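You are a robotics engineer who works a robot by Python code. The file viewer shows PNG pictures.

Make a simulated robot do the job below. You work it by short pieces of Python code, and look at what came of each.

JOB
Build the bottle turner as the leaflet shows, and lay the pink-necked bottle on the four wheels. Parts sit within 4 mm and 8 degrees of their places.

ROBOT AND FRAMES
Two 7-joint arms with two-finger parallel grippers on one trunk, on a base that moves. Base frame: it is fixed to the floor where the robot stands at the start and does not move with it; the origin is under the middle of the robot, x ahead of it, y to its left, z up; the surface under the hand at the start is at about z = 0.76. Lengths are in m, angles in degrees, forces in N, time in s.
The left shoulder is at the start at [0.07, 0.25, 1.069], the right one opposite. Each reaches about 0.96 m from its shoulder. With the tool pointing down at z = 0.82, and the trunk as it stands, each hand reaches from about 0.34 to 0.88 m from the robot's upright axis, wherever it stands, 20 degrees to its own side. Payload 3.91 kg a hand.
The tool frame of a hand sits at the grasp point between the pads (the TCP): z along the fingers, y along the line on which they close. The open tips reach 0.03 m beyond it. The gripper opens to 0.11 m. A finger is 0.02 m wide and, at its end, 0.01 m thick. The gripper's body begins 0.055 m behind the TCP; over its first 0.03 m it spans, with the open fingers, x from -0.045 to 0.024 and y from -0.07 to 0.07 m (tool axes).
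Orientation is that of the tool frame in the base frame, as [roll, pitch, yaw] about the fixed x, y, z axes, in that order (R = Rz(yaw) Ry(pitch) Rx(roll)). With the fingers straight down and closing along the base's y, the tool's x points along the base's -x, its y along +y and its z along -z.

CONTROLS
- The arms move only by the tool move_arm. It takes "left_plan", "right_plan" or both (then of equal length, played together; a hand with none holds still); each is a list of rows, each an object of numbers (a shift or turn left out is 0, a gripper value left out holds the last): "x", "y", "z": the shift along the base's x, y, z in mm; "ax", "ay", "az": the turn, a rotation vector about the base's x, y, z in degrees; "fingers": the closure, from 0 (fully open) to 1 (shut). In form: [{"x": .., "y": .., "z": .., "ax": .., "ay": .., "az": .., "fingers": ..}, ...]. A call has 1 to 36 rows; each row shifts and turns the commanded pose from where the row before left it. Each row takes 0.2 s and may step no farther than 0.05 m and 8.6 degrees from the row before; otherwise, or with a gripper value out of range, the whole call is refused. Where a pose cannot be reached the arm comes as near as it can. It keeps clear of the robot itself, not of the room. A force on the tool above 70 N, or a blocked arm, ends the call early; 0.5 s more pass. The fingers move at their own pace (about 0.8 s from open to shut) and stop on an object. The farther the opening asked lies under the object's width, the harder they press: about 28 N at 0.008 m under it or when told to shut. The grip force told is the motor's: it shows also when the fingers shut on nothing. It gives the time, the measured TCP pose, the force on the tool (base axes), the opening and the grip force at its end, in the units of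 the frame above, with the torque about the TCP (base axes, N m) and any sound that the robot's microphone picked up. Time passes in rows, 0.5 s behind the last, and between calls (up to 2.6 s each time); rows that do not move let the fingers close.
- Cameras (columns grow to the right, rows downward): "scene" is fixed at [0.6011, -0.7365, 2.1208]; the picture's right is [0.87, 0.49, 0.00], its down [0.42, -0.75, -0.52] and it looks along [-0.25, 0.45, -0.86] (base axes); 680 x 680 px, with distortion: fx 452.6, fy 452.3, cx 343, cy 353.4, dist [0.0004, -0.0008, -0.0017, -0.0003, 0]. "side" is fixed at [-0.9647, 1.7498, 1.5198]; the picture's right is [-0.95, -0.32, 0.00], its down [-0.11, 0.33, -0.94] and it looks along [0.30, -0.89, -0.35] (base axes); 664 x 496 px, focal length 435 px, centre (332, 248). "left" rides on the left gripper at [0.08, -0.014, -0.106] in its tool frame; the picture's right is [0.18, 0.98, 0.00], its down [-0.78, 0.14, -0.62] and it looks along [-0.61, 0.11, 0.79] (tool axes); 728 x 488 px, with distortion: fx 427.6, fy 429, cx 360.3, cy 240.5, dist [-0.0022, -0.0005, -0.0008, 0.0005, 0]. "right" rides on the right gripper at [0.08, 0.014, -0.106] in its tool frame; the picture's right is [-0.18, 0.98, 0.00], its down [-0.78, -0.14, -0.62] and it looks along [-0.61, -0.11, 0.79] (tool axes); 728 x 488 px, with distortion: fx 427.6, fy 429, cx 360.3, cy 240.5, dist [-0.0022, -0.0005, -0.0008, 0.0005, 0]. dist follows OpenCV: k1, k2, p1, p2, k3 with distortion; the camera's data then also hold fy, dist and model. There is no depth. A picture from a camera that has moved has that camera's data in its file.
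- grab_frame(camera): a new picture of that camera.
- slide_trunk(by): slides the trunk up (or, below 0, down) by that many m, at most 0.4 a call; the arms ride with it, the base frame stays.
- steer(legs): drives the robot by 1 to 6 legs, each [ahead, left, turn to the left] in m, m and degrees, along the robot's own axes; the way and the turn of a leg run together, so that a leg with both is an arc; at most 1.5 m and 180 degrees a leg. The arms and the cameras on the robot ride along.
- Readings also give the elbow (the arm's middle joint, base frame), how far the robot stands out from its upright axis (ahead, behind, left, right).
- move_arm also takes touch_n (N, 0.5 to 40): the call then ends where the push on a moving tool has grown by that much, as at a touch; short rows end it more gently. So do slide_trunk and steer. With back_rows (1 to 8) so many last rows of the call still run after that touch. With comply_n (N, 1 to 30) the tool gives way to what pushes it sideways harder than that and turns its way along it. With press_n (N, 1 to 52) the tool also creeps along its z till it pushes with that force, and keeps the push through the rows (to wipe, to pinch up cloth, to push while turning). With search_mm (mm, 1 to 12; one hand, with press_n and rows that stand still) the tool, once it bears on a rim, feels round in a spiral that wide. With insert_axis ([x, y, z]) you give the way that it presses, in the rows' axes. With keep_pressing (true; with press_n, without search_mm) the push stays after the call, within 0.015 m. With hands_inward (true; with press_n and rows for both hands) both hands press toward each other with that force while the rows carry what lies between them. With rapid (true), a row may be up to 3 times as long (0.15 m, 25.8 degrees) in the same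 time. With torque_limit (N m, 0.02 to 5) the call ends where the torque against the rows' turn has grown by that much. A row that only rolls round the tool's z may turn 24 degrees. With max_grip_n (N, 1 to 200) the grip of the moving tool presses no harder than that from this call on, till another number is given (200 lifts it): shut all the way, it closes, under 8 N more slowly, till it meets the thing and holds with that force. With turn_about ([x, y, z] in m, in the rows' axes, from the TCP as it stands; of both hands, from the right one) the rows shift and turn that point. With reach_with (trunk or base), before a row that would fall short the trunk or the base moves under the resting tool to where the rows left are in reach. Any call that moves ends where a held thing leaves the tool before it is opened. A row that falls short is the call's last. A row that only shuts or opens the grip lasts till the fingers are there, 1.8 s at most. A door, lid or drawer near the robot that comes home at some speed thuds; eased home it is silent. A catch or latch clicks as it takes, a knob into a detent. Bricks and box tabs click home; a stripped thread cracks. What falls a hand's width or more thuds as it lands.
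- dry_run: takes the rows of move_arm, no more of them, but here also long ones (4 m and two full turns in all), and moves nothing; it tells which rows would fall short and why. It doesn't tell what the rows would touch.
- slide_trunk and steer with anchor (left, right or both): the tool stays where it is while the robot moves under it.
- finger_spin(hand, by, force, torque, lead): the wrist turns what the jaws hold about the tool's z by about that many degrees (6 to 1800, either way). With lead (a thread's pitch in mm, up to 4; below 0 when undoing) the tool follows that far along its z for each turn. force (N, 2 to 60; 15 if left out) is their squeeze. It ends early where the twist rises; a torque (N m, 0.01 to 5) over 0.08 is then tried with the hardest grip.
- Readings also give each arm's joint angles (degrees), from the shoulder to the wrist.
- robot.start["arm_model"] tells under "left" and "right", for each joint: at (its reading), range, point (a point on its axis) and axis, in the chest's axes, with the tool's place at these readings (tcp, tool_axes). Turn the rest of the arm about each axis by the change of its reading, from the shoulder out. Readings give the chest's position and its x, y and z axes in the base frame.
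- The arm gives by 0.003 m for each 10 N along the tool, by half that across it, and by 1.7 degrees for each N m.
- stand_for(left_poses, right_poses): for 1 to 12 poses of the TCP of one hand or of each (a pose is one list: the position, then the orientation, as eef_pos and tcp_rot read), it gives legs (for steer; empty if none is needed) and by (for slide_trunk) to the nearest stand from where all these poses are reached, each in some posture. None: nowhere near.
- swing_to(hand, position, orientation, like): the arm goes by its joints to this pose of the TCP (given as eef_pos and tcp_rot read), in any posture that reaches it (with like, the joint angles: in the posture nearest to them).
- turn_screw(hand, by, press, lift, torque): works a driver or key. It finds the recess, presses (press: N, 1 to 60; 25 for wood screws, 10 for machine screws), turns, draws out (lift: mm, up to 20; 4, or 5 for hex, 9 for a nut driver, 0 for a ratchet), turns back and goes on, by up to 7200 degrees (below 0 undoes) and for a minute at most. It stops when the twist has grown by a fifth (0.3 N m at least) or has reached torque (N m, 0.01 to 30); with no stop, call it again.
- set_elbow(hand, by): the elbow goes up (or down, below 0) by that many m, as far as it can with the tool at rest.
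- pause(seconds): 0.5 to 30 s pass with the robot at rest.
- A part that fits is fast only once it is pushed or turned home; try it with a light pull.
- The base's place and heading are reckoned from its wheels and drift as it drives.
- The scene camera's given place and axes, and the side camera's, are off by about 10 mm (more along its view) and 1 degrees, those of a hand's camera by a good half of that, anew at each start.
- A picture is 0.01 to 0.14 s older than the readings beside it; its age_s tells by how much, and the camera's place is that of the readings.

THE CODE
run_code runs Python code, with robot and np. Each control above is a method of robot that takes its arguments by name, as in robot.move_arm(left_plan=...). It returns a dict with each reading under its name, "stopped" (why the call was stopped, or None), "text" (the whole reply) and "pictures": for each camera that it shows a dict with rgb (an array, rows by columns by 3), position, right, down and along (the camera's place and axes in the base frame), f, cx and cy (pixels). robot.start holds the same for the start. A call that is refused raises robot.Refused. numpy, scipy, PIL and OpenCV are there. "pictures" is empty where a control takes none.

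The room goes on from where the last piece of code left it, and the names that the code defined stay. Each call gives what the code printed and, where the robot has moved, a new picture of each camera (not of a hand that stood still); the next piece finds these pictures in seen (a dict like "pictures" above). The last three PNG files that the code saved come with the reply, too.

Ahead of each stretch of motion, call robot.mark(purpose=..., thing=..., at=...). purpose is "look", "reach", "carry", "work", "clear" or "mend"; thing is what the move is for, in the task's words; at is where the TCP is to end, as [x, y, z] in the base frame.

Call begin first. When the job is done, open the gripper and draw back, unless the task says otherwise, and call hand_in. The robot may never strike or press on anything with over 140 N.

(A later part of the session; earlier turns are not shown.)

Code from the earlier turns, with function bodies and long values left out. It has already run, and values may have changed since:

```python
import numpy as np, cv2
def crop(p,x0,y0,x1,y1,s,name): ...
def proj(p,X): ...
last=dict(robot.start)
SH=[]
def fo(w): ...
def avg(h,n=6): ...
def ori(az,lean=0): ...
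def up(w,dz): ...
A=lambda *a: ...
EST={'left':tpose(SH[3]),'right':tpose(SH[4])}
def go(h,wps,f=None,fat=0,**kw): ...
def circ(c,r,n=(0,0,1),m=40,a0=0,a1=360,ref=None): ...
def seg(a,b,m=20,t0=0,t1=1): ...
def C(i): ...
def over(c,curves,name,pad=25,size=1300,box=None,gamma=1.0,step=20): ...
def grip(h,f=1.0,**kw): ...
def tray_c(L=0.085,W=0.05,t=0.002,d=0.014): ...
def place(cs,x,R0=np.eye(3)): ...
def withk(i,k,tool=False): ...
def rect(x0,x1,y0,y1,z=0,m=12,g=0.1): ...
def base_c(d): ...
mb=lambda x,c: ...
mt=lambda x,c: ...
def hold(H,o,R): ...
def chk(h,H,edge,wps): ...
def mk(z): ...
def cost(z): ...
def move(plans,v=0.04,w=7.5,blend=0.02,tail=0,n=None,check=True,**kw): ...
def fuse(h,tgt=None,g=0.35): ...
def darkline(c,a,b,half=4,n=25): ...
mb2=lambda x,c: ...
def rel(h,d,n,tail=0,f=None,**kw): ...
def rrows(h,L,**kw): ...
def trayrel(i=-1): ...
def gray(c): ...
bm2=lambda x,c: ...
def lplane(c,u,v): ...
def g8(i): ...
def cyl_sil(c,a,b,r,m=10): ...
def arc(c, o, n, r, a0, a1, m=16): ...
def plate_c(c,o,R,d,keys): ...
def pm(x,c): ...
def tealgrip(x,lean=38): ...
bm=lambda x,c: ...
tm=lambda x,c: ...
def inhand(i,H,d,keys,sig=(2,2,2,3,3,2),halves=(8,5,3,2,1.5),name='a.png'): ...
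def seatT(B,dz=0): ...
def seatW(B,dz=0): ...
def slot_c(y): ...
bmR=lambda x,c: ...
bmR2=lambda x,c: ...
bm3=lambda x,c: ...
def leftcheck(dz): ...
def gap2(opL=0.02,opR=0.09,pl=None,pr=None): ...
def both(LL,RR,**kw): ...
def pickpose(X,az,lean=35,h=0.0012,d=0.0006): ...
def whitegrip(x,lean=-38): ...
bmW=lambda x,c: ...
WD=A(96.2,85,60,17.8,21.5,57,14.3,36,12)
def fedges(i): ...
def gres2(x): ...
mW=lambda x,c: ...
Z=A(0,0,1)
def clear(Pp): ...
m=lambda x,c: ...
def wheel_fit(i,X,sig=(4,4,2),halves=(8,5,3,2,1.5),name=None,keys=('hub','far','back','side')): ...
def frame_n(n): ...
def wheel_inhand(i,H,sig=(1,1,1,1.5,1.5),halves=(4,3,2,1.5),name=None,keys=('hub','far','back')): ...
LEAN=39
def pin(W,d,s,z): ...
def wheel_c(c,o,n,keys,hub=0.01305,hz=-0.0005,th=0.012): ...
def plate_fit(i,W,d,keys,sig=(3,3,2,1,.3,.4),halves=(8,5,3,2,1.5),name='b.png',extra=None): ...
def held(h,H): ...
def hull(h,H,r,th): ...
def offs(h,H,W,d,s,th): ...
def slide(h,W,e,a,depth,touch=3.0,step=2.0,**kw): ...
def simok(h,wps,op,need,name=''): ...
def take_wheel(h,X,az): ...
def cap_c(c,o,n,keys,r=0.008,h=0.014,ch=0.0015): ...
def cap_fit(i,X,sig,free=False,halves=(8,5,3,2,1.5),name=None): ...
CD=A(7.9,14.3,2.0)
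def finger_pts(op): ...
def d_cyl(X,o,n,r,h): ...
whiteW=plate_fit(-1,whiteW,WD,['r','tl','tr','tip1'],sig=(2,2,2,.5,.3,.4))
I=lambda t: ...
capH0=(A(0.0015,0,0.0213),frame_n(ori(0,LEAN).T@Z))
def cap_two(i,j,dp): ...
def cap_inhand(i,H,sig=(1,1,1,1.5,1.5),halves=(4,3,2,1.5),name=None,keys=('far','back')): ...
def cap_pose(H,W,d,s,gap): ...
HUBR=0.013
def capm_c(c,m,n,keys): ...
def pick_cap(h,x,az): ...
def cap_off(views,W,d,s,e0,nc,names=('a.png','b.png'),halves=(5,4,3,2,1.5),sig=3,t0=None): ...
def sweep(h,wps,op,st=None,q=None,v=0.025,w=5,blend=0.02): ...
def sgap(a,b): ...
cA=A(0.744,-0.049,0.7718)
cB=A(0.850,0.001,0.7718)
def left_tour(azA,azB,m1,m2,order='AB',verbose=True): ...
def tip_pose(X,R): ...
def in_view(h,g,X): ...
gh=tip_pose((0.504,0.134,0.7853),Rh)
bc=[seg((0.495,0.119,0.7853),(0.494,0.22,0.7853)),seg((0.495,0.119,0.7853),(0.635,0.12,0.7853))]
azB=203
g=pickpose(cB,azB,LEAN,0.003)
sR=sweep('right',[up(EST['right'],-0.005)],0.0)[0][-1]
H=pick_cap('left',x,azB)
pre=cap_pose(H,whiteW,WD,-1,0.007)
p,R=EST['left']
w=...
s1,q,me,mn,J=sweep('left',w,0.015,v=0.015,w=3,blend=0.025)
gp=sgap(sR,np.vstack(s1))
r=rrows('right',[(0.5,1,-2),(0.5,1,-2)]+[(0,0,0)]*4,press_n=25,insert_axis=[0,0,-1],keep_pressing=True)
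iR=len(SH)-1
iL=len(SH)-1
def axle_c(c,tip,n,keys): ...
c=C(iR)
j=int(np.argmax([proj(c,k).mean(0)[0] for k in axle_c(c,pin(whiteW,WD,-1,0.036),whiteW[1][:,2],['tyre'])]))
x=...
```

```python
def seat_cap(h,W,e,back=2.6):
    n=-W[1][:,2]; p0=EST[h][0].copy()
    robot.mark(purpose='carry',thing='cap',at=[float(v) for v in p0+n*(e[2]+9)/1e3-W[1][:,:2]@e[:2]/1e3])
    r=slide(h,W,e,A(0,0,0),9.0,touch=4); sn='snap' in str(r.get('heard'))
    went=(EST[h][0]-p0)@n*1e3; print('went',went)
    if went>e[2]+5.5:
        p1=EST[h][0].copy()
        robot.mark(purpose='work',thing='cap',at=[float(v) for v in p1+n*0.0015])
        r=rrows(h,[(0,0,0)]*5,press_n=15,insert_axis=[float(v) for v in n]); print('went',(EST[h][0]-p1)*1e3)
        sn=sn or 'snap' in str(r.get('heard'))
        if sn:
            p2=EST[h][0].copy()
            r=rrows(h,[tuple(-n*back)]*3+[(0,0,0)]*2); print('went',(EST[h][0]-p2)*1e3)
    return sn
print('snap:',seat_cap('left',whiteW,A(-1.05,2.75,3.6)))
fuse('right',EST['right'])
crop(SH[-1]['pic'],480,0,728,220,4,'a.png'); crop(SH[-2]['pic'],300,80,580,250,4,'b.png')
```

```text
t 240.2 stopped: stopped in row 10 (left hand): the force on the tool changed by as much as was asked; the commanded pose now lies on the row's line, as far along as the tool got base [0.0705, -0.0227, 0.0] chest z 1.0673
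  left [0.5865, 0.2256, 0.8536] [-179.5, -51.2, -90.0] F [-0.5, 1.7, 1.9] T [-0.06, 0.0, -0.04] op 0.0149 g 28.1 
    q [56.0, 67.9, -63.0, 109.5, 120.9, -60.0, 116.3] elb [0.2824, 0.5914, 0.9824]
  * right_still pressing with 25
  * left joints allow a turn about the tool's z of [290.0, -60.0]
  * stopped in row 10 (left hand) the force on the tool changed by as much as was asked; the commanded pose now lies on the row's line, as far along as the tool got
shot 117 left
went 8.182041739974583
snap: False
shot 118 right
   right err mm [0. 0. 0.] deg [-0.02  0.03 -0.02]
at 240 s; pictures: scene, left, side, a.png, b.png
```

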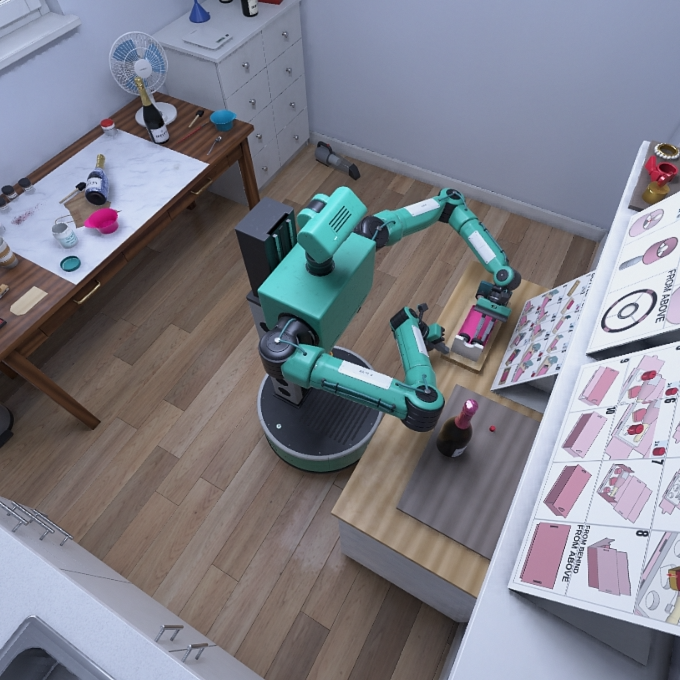

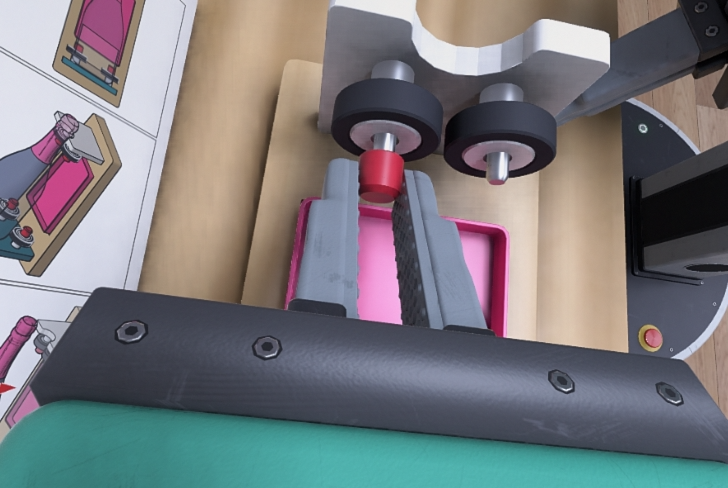

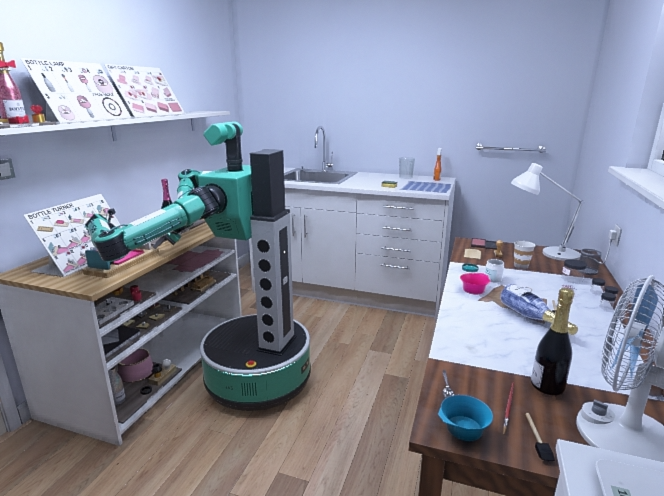

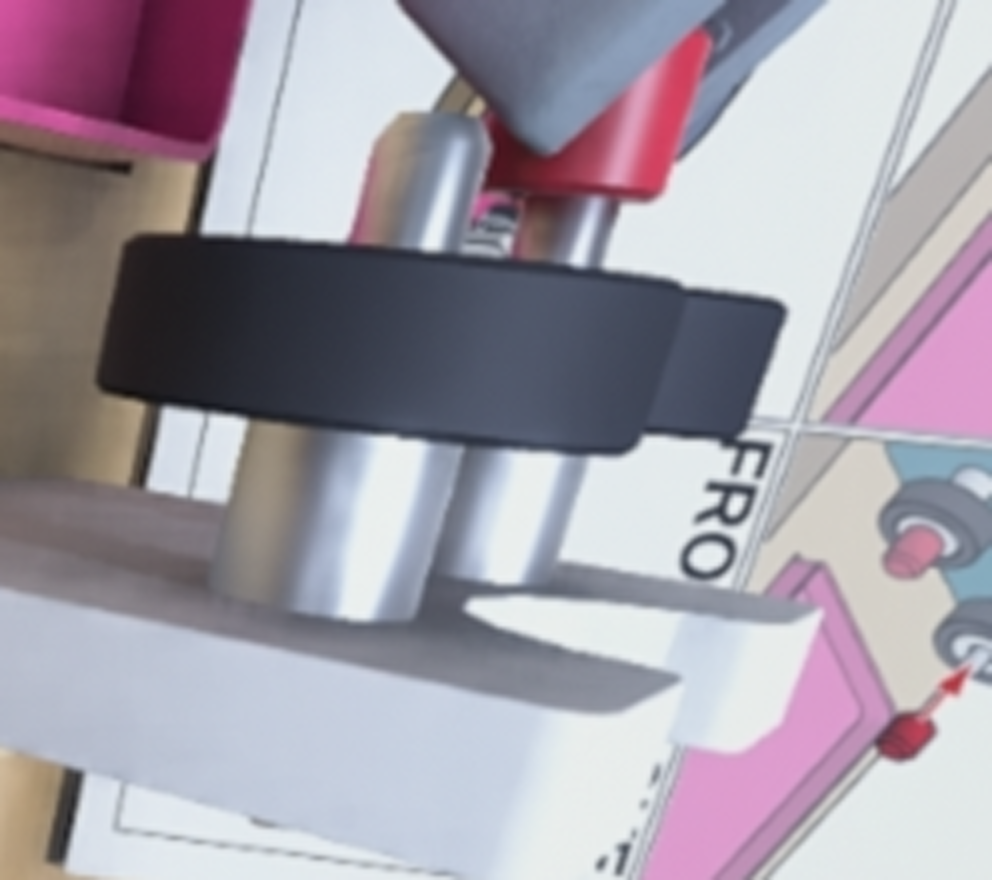

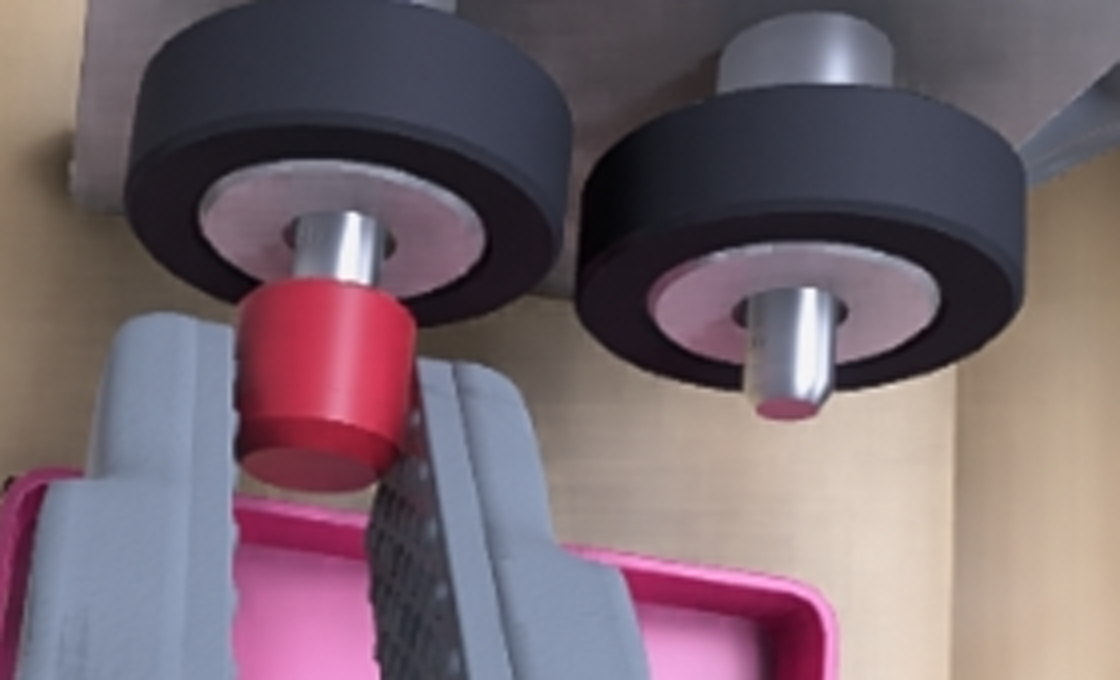

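```python
nW=-whiteW[1][:,2]; p1=EST['left'][0].copy()
robot.mark(purpose='work',thing='cap',at=[float(v) for v in p1+nW*0.006])
r=rrows('left',[(0,0,0.5)]+[(0,0,0)]*6,press_n=15,insert_axis=[float(v) for v in nW]); print('went',(EST['left'][0]-p1)*1e3)
if 'snap' in str(r.get('heard')):
    p2=EST['left'][0].copy(); b=(r['left_ft_force'][1]*0.47+1.6)/3
    r=rrows('left',[tuple(-nW*b)]*3+[(0,0,0)]*2); print('went',(EST['left'][0]-p2)*1e3)
fuse('right',EST['right'])
crop(SH[-1]['pic'],480,0,728,220,4,'a.png'); crop(SH[-2]['pic'],300,80,580,250,4,'b.png')
```

```text
t 241.8 stopped: None base [0.0705, -0.0226, 0.0] chest z 1.0673
  left [0.5866, 0.2156, 0.8554] [-179.4, -51.2, -90.0] F [-2.3, 10.8, 8.7] T [-0.02, 0.01, -0.09] op 0.0149 g 27.8 
    q [56.5, 66.9, -63.1, 110.3, 119.7, -59.4, 118.4] elb [0.2864, 0.5848, 0.9808]
  * left_mean force [-0.94, 6.23, 6.02]
  * right_mean force [0.26, -6.4, 24.16]
  * right_still pressing with 25
  * left joints allow a turn about the tool's z of [300.0, -60.0]
  * heard snap
shot 119 left
went [  0.2595 -10.6033   1.7175]
t 242.9 stopped: None base [0.0706, -0.0227, 0.0] chest z 1.0673
  left [0.5862, 0.2174, 0.8543] [-179.5, -51.2, -90.0] F [-0.6, 4.3, 3.9] T [-0.07, 0.02, -0.03] op 0.0149 g 27.9 
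    q [56.1, 67.2, -63.0, 110.0, 120.0, -59.6, 117.7] elb [0.2884, 0.5869, 0.9769]
  * left_mean force [-1.42, 4.63, 6.09]
  * right_mean force [-0.87, -5.01, 24.61]
  * right_still pressing with 25
  * left joints allow a turn about the tool's z of [300.0, -60.0]
shot 120 left
   left err mm [ 0.4 -4.5 -0.7] deg [-0.   -0.01 -0.18]
went [ 0.367   2.1772 -0.7086]
shot 121 right
   right err mm [ 0.  0. -0.] deg [ 0.06 -0.1  -0.08]
at 243 s; pictures: scene, left, side, a.png, b.png
```

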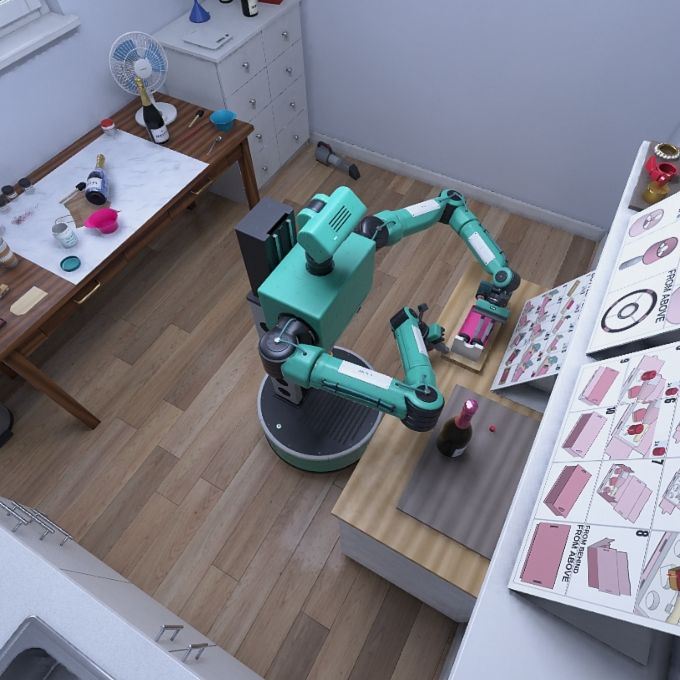

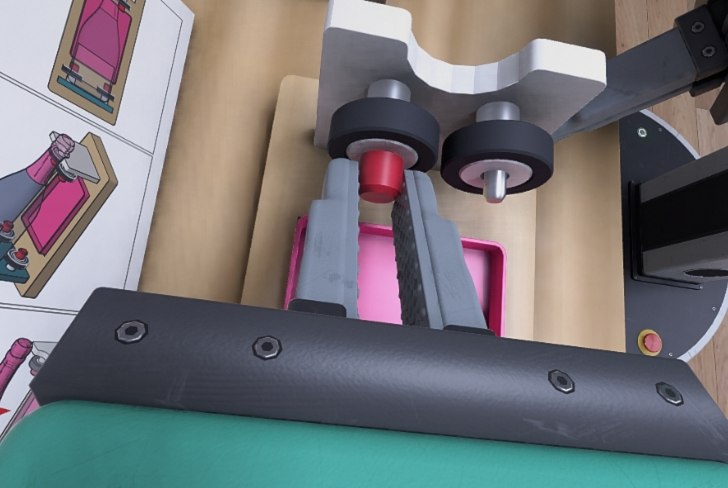

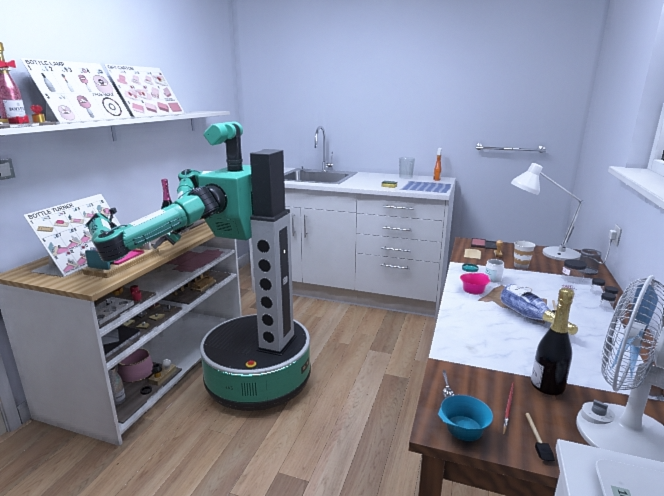

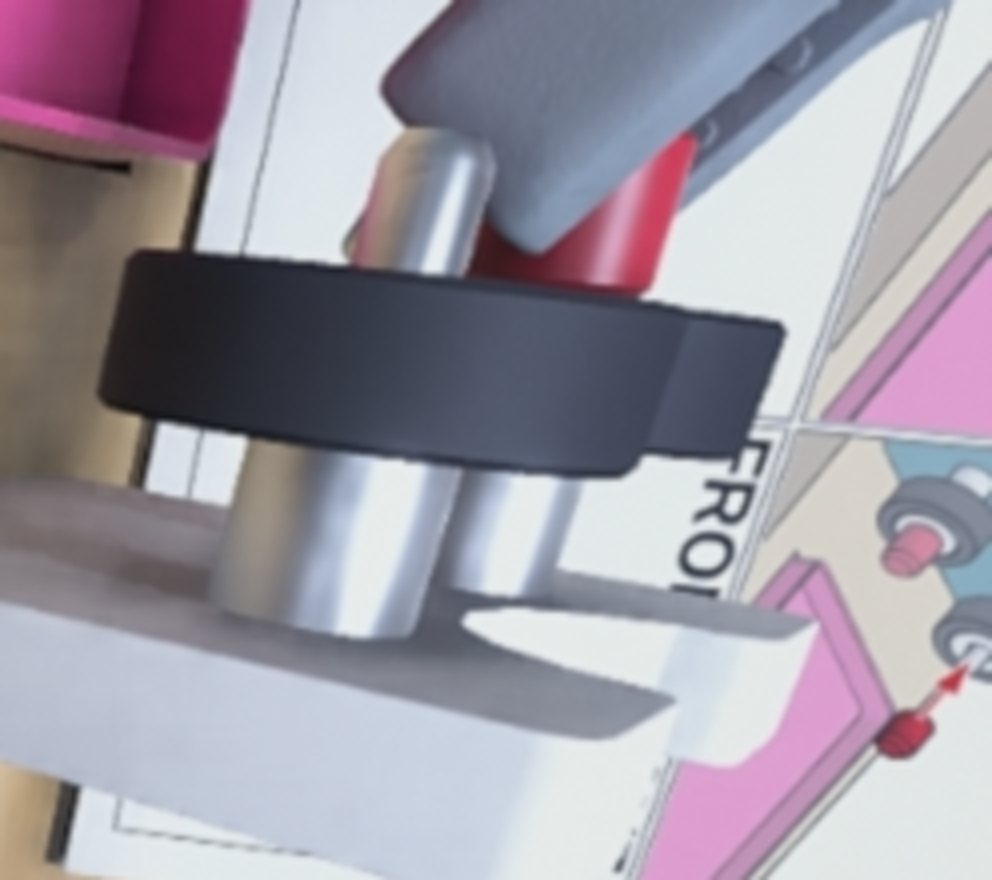

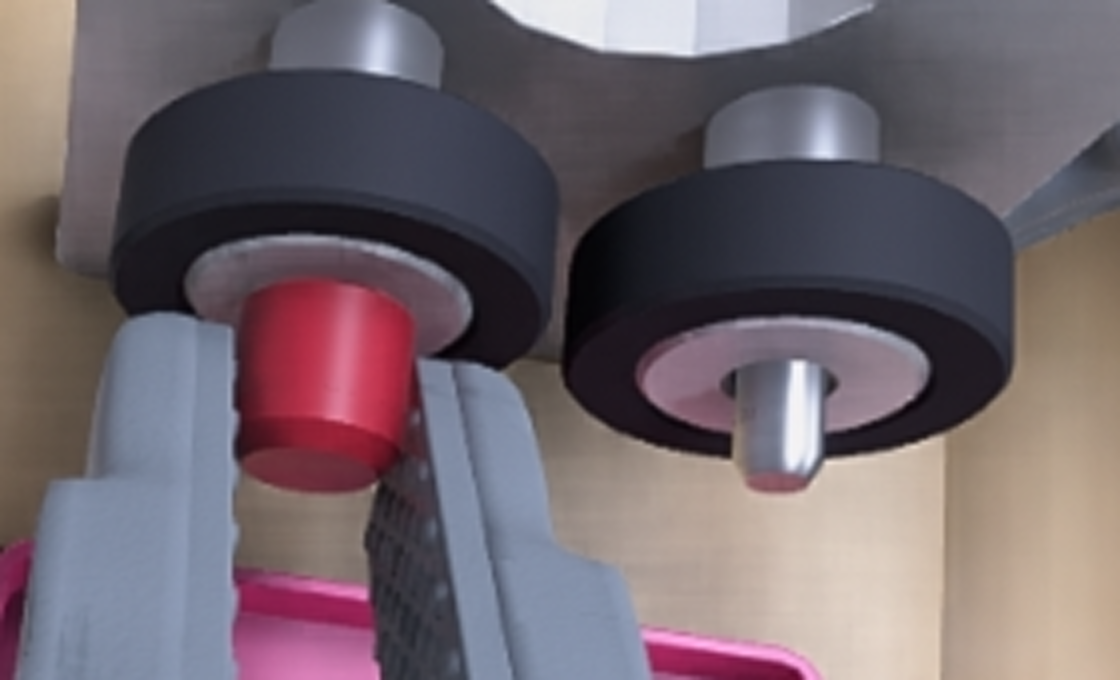

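```python
p3=EST['left'][0].copy()
r=rrows('left',[tuple(-nW*1.7+A(0,0,0.2))]*3+[(0,0,0)]*2); print('went',(EST['left'][0]-p3)*1e3)
fuse('right',EST['right'])
crop(SH[-1]['pic'],360,0,728,220,3,'a.png'); crop(SH[-2]['pic'],300,80,580,250,4,'b.png')
```

```text
t 244.0 stopped: None base [0.0706, -0.0227, 0.0] chest z 1.0672
  left [0.5864, 0.2215, 0.8526] [-179.8, -51.3, -89.9] F [-0.1, -1.8, -1.0] T [-0.04, 0.02, -0.04] op 0.0149 g 28.5 
    q [55.8, 67.5, -62.8, 109.8, 120.5, -59.8, 117.0] elb [0.2846, 0.591, 0.981]
  * left_mean force [-0.12, -1.45, -0.56]
  * right_mean force [-0.86, -5.16, 25.46]
  * right_still pressing with 25
  * left joints allow a turn about the tool's z of [300.0, -60.0]
shot 122 left
   left err mm [-0.7 -1.4 -2.8] deg [-0.08  0.15 -0.01]
went [-0.2593  4.6021 -0.3789]
shot 123 right
   right err mm [ 0. -0. -0.] deg [ 0.1  -0.05 -0.05]
at 244 s; pictures: scene, left, side, a.png, b.png
```

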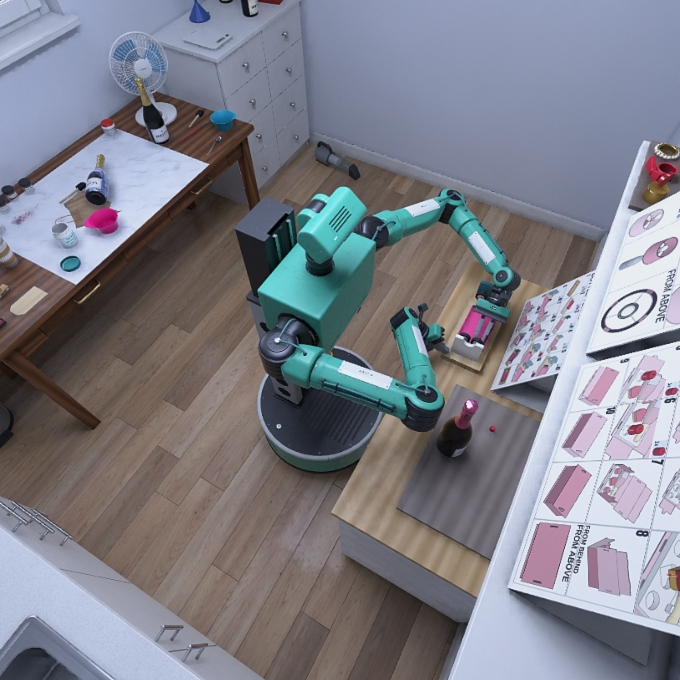

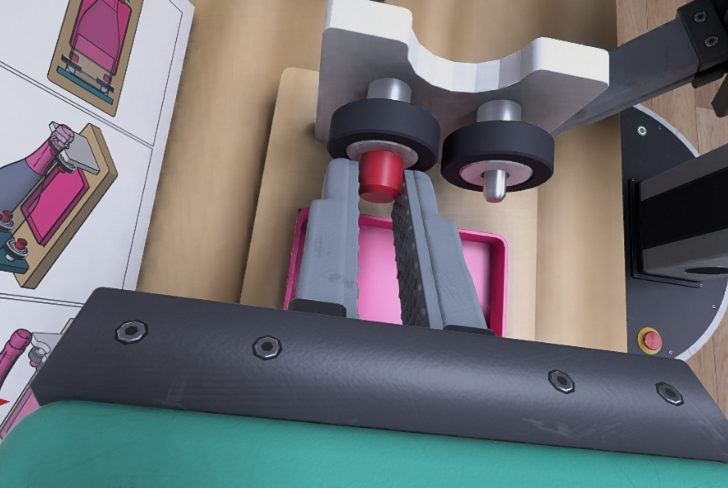

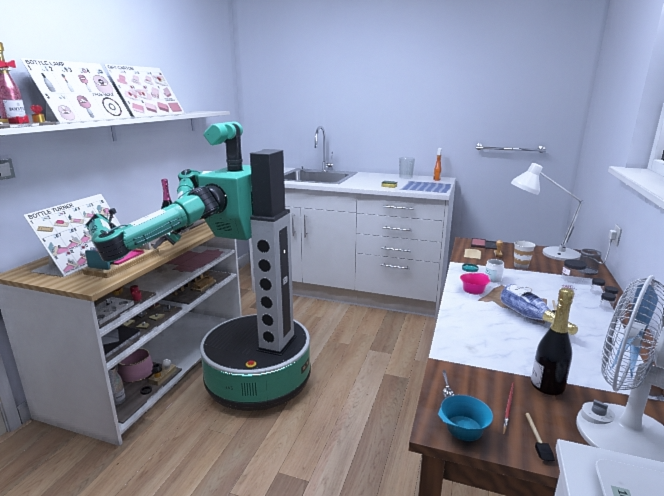

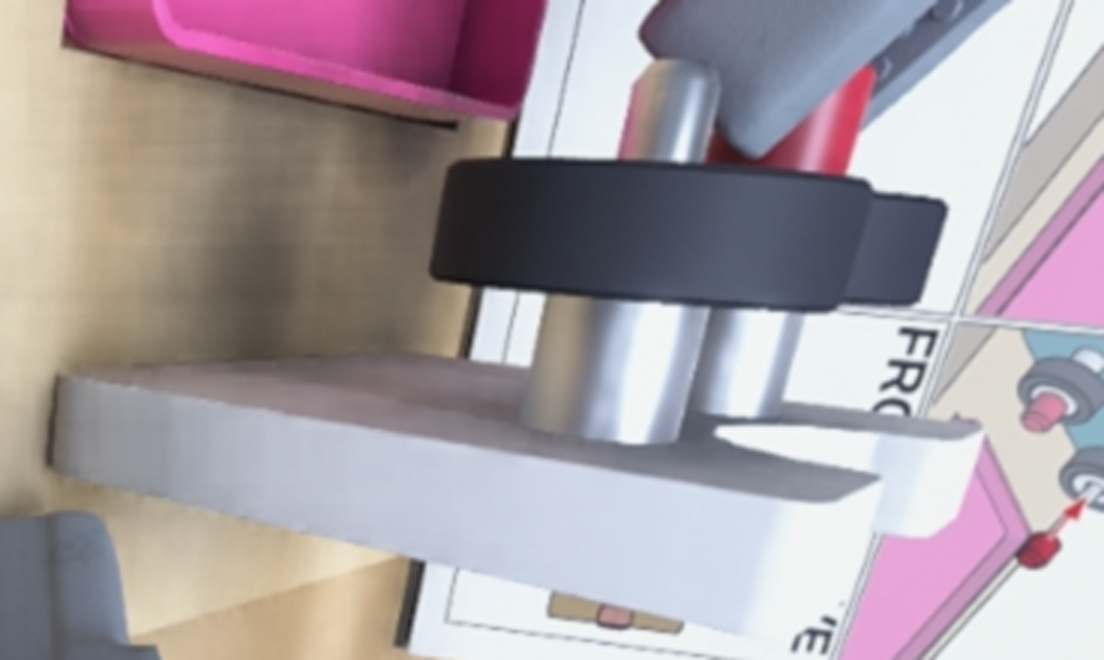

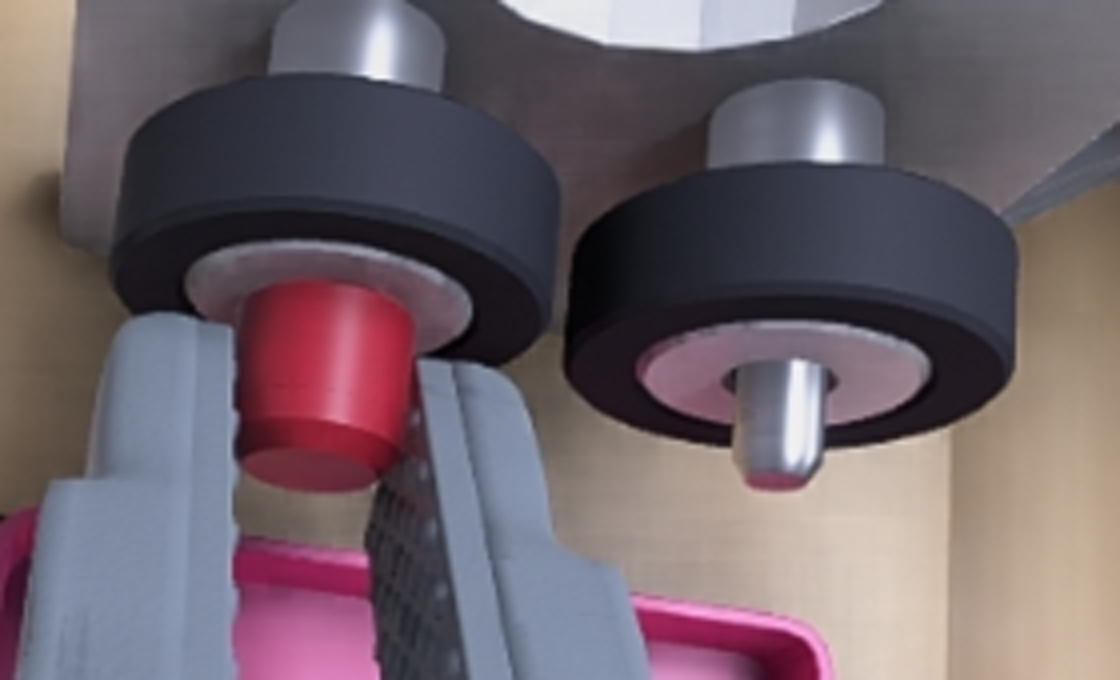

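```python
azA=160; g=pickpose(cA,azA,LEAN,0.003); p,R=EST['left']
robot.mark(purpose='clear',thing='cap',at=[float(v) for v in p+A(0,0.045,0.055)])
r=grip('left',fo(0.029)); fuse('left'); p,R=EST['left']
w=[(p+A(0,0.018,0.004),R),(p+A(0,0.04,0.055),R),(A(0.59,0.16,0.96),ori(242,-10)),(A(0.685,0.025,0.92),ori((242+2*azA)/3,22)),up(g,0.033)]
s1,q,me,mn,J=sweep('left',w,0.029,v=0.015,w=3,blend=0.022); gp=sgap(sR,np.vstack(s1)); print(np.round(q),me,mn,gp)
assert me<0.001 and min(mn['bot'],mn['leaf'])>=20 and mn['white']>10 and gp>0.025
robot.mark(purpose='reach',thing='cap',at=[float(v) for v in g[0]])
r=go('left',w,blend=0.022)
x=cap_fit(len(SH)-1,cA+A(0,0,CD[1]/1e3),[4,4,1.0],halves=(12,8,5,3,2,1.5),name='b.png')
crop(avg('right',4),360,0,728,220,3,'a.png')
```

```text
t 245.2 stopped: None base [0.0706, -0.0226, 0.0] chest z 1.0672
  left [0.588, 0.2217, 0.8519] [-179.8, -51.3, -89.9] F [0.2, 0.3, -0.1] T [0.0, 0.02, -0.02] op 0.0292 g 0.1 
    q [55.7, 67.5, -62.8, 109.6, 120.5, -59.8, 116.7] elb [0.2846, 0.591, 0.981]
  * left_mean force [-0.3, -0.33, -0.13]
  * right_mean force [-0.43, -5.5, 26.09]
  * right_still pressing with 25
  * left joints allow a turn about the tool's z of [290.0, -60.0]
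shot 124 left
   left err mm [ 1.  -0.3 -2.3] deg [-0.03  0.07 -0.06]
shot 125 left
[ 81.  21. -92.  97.  47. -67.  65.] 8.935402399390662e-11 {'bot': 32, 'leaf': 61, 'tab': 42, 'teal': 61, 'white': 18, 'tray': 46} 0.05913368283609634
t 250.8 stopped: None base [0.0705, -0.0227, 0.0] chest z 1.0675
  left [0.7329, -0.0443, 0.8382] [-179.8, 39.3, 160.1] F [-0.3, 0.1, -0.3] T [-0.03, -0.02, -0.02] op 0.0292 g 0.1 
    q [81.4, 21.4, -91.2, 98.1, 46.2, -67.1, 65.4] elb [0.5131, 0.3507, 1.0091]
  * right_still pressing with 25
  * left joints allow a turn about the tool's z of [280.0, -140.0]
shot 126 left
   left err mm [-0.  -0.   1.2] deg [-0.18 -0.14 -0.08]
fit [744.89 -49.79 786.05   7.9   14.3    2.  ] sd [0.54 0.13 0.36 0.01 0.01 0.01] n 64 med px 0.16
at 251 s; pictures: scene, left, side, b.png, a.png
```

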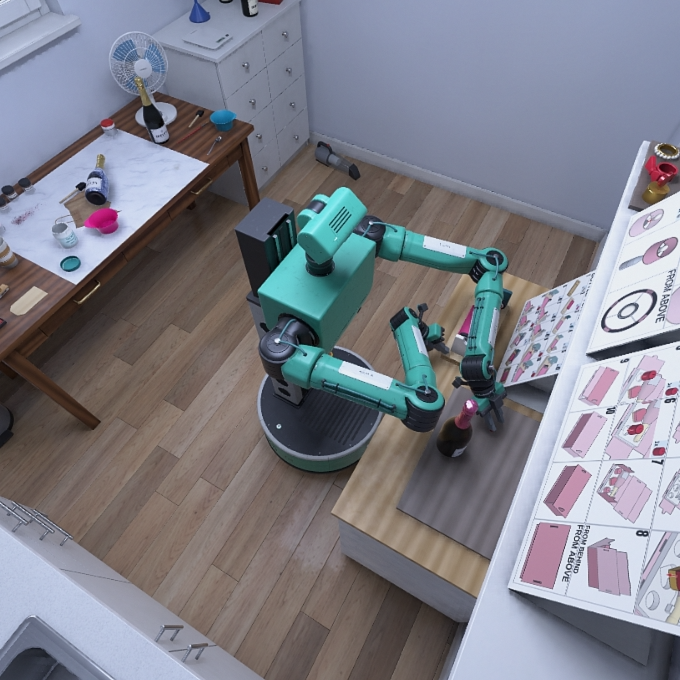

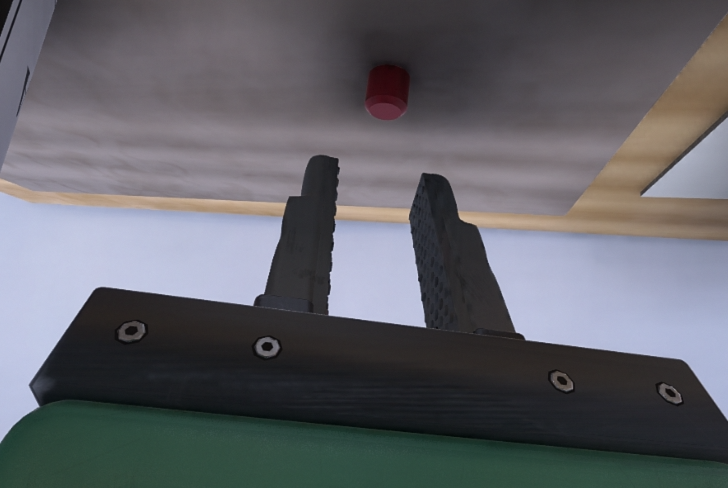

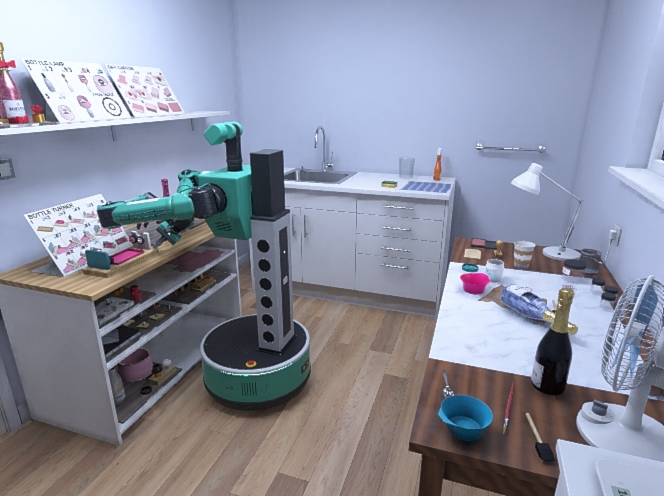

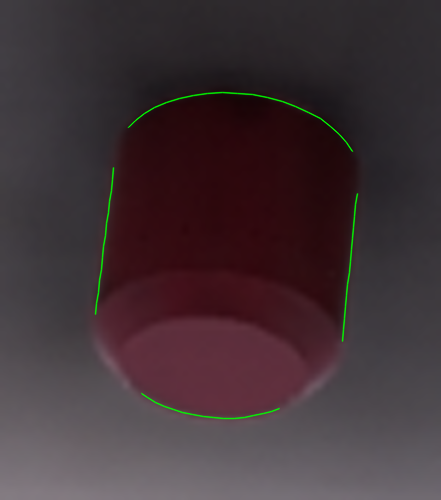

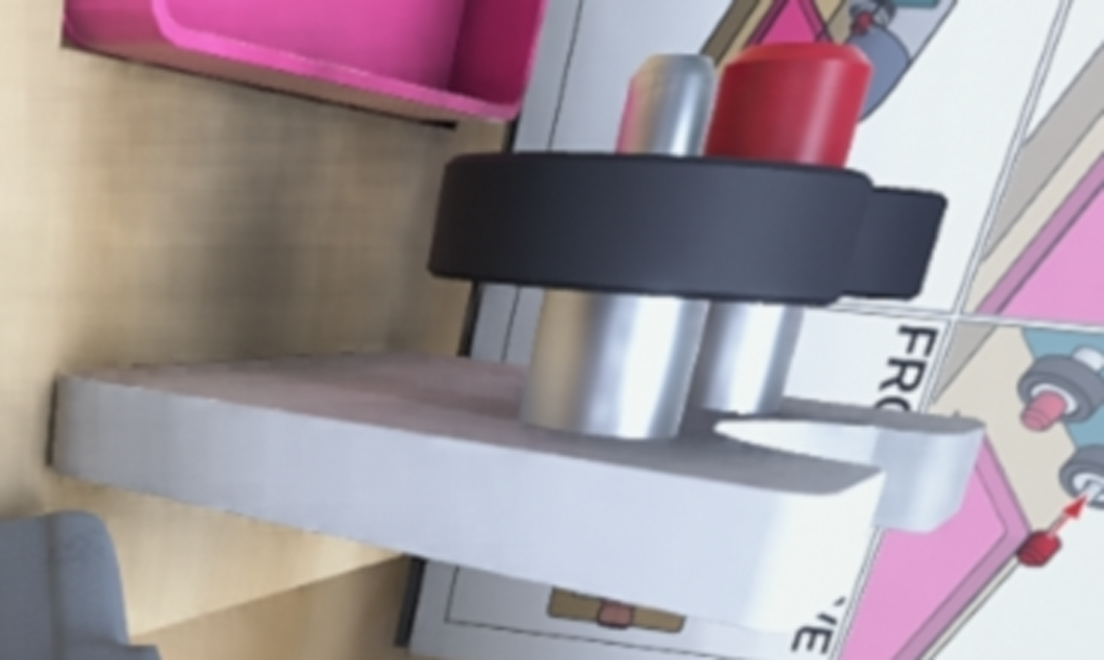

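```python
H=pick_cap('left',x,azA); print(H[0])
assert 0.0135<last['left_opening']<0.0165 and np.linalg.norm(H[0]-capH0[0])<0.0025
whiteP=(whiteW[0]+A(-0.001,0.003,-0.002),whiteW[1])
pre=cap_pose(H,whiteP,WD,1,0.0035); p,R=EST['left']
w=[(p+A(-0.002,0.002,0.033),R),(A(0.685,0.025,0.92),ori((242+2*azA)/3,22)),(A(0.58,0.165,0.96),ori(242,-10)),(pre[0]+A(0,0.032,0.05),pre[1]),(pre[0]+A(0,0.010,0.008),pre[1]),pre]
s1,q,me,mn,J=sweep('left',w,0.015,v=0.015,w=3,blend=0.02); gp=sgap(sR,np.vstack(s1)); print(np.round(q),me,mn,gp)
assert me<0.001 and min(mn['bot'],mn['leaf'],mn['white'])>=18 and gp>0.025
robot.mark(purpose='carry',thing='cap',at=[float(v) for v in pre[0]])
r=go('left',w,blend=0.02); assert not r['bad']; iL=len(SH)-1
fuse('right',EST['right']); iR=len(SH)-1
e,a=offs('left',H,whiteP,WD,1,CD[1]/1e3)
x=cap_off([(iL,['pin','hub','tyre'],['back','far','sm']),(iR,['pin','tip','boss','tyre'],['back','sm'])],whiteP,WD,1,e,held('left',H)[1][:,2],t0=[(0,0,0,0),(0,0,-0.7,0)],halves=(7,5,4,3,2,1.5))
```

```text
t 252.0 stopped: None base [0.0705, -0.0227, 0.0] chest z 1.0675
  left [0.7337, -0.0453, 0.8037] [-179.9, 39.3, 160.1] F [-0.7, 0.0, -0.2] T [0.0, 0.01, 0.01] op 0.0292 g 0.1 
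    q [78.2, 20.8, -92.3, 96.4, 42.8, -65.1, 65.9] elb [0.5092, 0.3451, 0.9886]
  * right_still pressing with 25
  * left joints allow a turn about the tool's z of [280.0, -130.0]
shot 127 left
   left err mm [-0.1  0.7 -0.7] deg [-0.14 -0.15 -0.01]
fit [744.48 -49.43 786.99   7.9   14.3    2.  ] sd [0.53 0.12 0.22 0.01 0.01 0.01] n 64 med px 0.14
cap top in tool [ 1.5942  0.0099 20.4156]
t 252.6 stopped: None base [0.0705, -0.0227, 0.0] chest z 1.0675
  left [0.7334, -0.0454, 0.8042] [-179.9, 39.2, 160.0] F [-0.2, 0.8, -0.2] T [-0.01, -0.01, -0.02] op 0.0151 g 27.9 
    q [78.3, 20.9, -92.2, 96.5, 42.9, -65.2, 65.9] elb [0.5128, 0.3517, 0.9901]
  * left_mean force [0.2, -0.26, 0.04]
  * right_mean force [-0.45, -3.43, 25.21]
  * right_still pressing with 25
  * left joints allow a turn about the tool's z of [280.0, -130.0]
shot 128 left
   left err mm [-0.3  0.4  0.6] deg [-0.05 -0.12 -0.15]
fit [ 0.03 -0.18 -0.06  0.04  0.01] sd [0.14 0.4  0.17 0.29 0.3 ] n 33 med px 0.08
[0.0015 0.     0.0206]
[ 52.  73. -61. 116. 122. -58. 116.] 1.6490175718942937e-10 {'bot': 32, 'leaf': 54, 'tab': 14, 'teal': 62, 'white': 24, 'tray': 43} 0.05854167712074465
t 257.9 stopped: None base [0.0705, -0.0227, 0.0] chest z 1.0668
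  left [0.5435, 0.2347, 0.8521] [179.9, -51.3, -89.4] F [0.3, 0.6, 0.1] T [0.01, -0.03, 0.0] op 0.0151 g 28.3 
    q [52.1, 73.9, -61.7, 116.2, 122.2, -57.2, 115.6] elb [0.247, 0.6071, 0.9972]
  * right_still pressing with 25
  * left joints allow a turn about the tool's z of [290.0, -60.0]
shot 129 left
   left err mm [-0.4  1.1 -0.2] deg [-0.26  0.16  0.18]
shot 130 right
   right err mm [0.  0.1 0. ] deg [-0.01 -0.02 -0.05]
lead face - pin tip (across, up, out) mm [ 0.12 -0.04  3.86] turn needed [ 0.09  0.   -0.06]
fit [-0.02 -0.23  5.63  0.17  0.48 -1.97  0.2   2.68  1.27 -1.23  0.   -1.11  0.06] sd [0.17 0.78 1.01 0.09 0.42 0.28 0.95 0.53 0.18 0.11 1.   0.23 0.29] n 133 med px 0.18
at 258 s; pictures: scene, left, side, a.png, b.png
```

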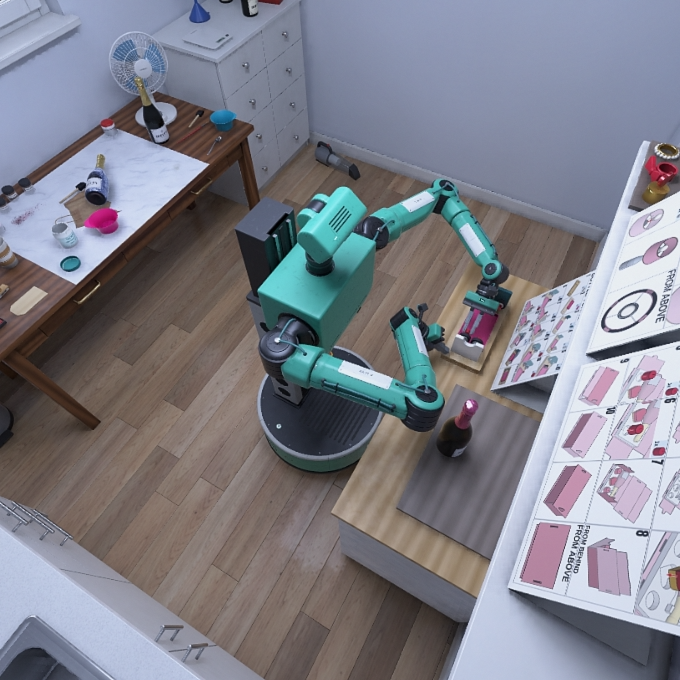

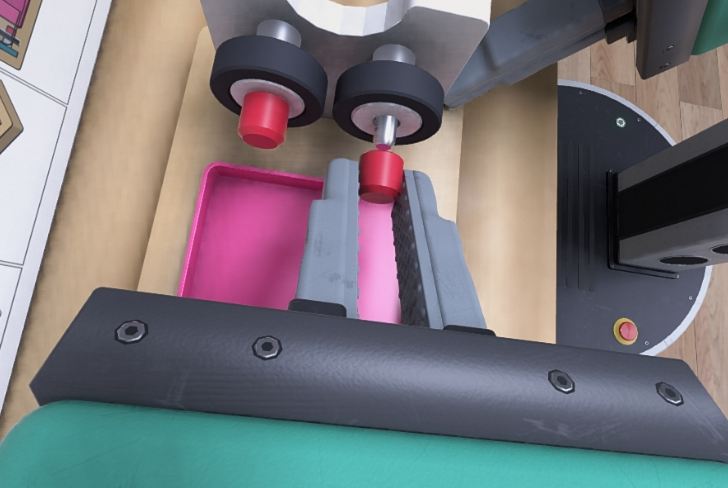

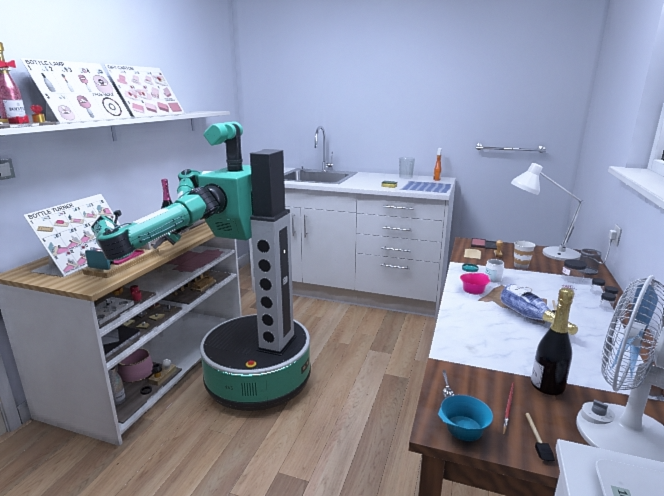

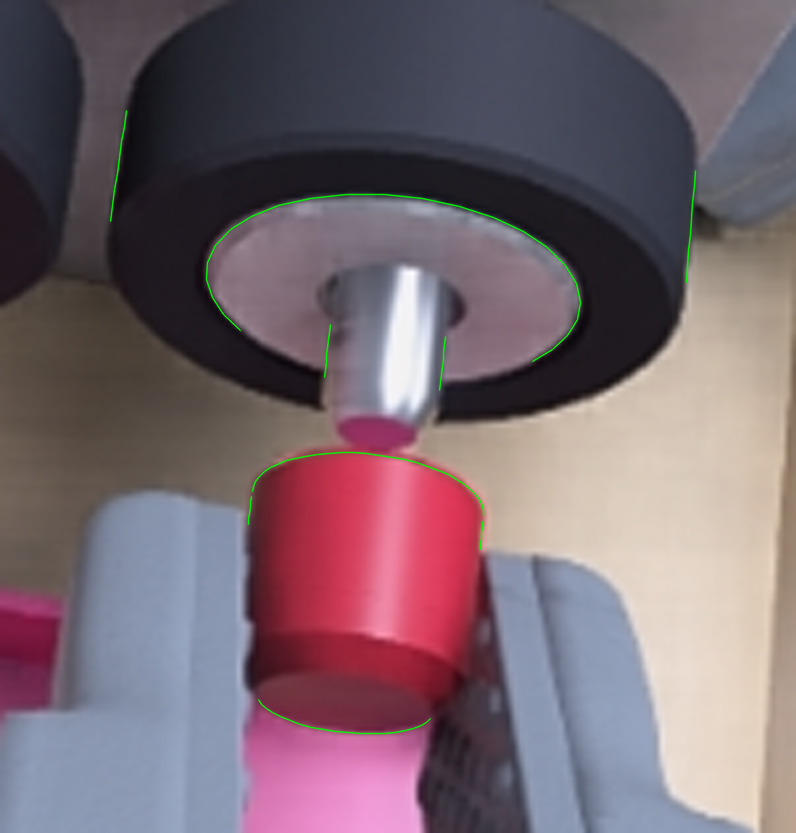

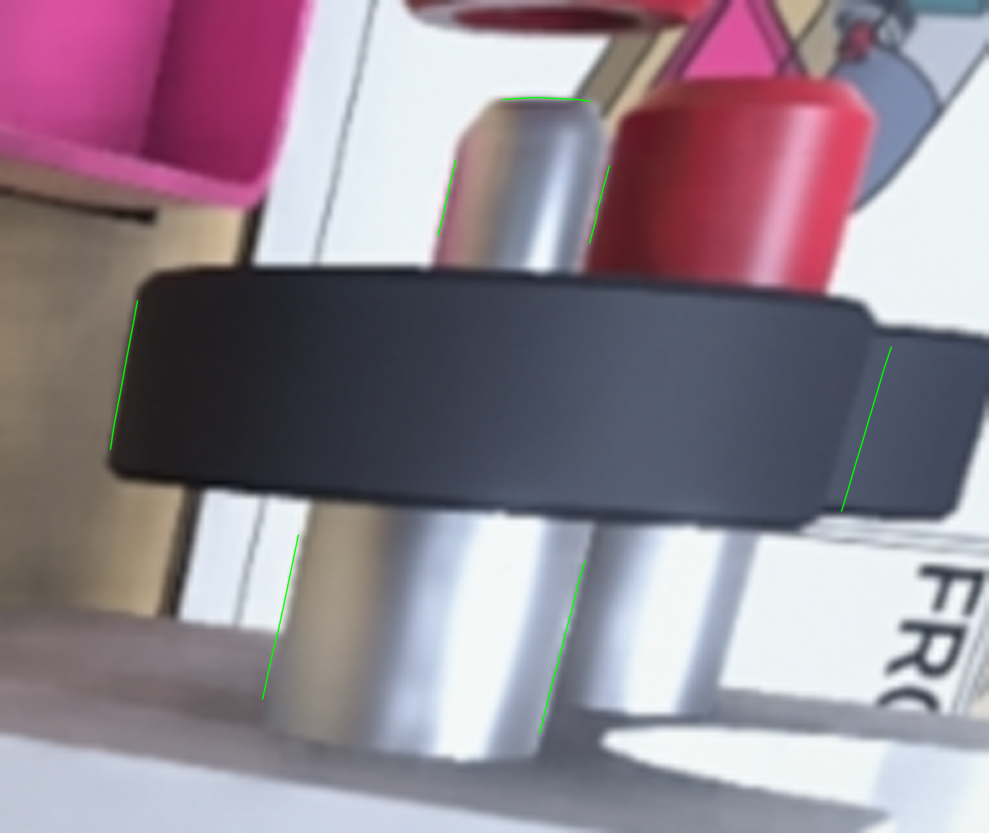

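```python
e=A(0.0,-0.7,4.9); p0=EST['left'][0].copy()
robot.mark(purpose='carry',thing='cap',at=[float(v) for v in p0+nW*0.014])
r=slide('left',whiteP,e,A(0,0,0),9.0,touch=6); sn='snap' in str(r.get('heard'))
went=(EST['left'][0]-p0)@nW*1e3; print('went',went)
crop(avg('right',4),480,0,728,220,4,'c.png')
if went>11:
    p1=EST['left'][0].copy()
    robot.mark(purpose='work',thing='cap',at=[float(v) for v in p1+nW*0.005])
    r=rrows('left',[(0,0,0.5)]*2+[(0,0,0)]*4,press_n=15,insert_axis=[float(v) for v in nW]); print('went',(EST['left'][0]-p1)*1e3)
    if sn or 'snap' in str(r.get('heard')):
        p2=EST['left'][0].copy(); b=(r['left_ft_force'][1]*0.47+6.9)/5
        r=rrows('left',[tuple(-nW*b+A(0,0,-0.1))]*5+[(0,0,0)]*2); print('went',(EST['left'][0]-p2)*1e3)
fuse('right',EST['right'])
crop(SH[-1]['pic'],360,0,728,220,3,'a.png'); crop(SH[-2]['pic'],190,40,470,240,4,'b.png')
```

```text
t 260.2 stopped: None base [0.0705, -0.0226, 0.0] chest z 1.0668
  left [0.5435, 0.2213, 0.8533] [179.9, -51.3, -89.5] F [-1.3, 1.1, 2.2] T [-0.01, 0.03, -0.05] op 0.0151 g 28.1 
    q [52.6, 72.5, -61.9, 117.0, 120.6, -56.6, 118.0] elb [0.2534, 0.6021, 0.9923]
  * right_still pressing with 25
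  * left joints allow a turn about the tool's z of [300.0, -60.0]
shot 131 left
   left err mm [0.9 1.5 0.1] deg [-0.12  0.06  0.06]
went 13.37114454271137
t 261.6 stopped: None base [0.0705, -0.0226, 0.0] chest z 1.067
  left [0.5438, 0.2144, 0.8555] [179.9, -51.2, -89.5] F [-3.5, 11.9, 8.3] T [0.06, 0.0, -0.06] op 0.0151 g 28.6 
    q [53.2, 71.7, -61.9, 117.6, 119.4, -56.5, 119.9] elb [0.2591, 0.5999, 0.9908]
  * left_mean force [-2.89, 10.45, 5.72]
  * right_mean force [0.05, -7.19, 26.22]
  * right_still pressing with 25
  * left joints allow a turn about the tool's z of [300.0, -50.0]
  * heard snap
shot 132 left
went [-0.1313 -5.5322  2.5991]
t 263.1 stopped: None base [0.0706, -0.0228, 0.0] chest z 1.0664
  left [0.5429, 0.2195, 0.8526] [179.8, -51.5, -89.5] F [-0.3, -2.4, -1.3] T [-0.05, -0.02, -0.03] op 0.0151 g 27.6 
    q [52.4, 72.5, -61.6, 117.0, 120.6, -56.6, 118.0] elb [0.2549, 0.6006, 0.9903]
  * left_mean force [-0.66, -2.09, -1.42]
  * right_mean force [-0.74, -4.33, 25.68]
  * right_still pressing with 25
  * left joints allow a turn about the tool's z of [300.0, -50.0]
shot 133 left
   left err mm [ 0.1 -6.6 -1.8] deg [-0.28  0.02 -0.08]
went [-0.0147  5.8627 -2.3758]
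shot 134 right
   right err mm [-0.  0.  0.] deg [ 0.06  0.02 -0.1 ]
at 263 s; pictures: scene, left, side, c.png, a.png, b.png
```

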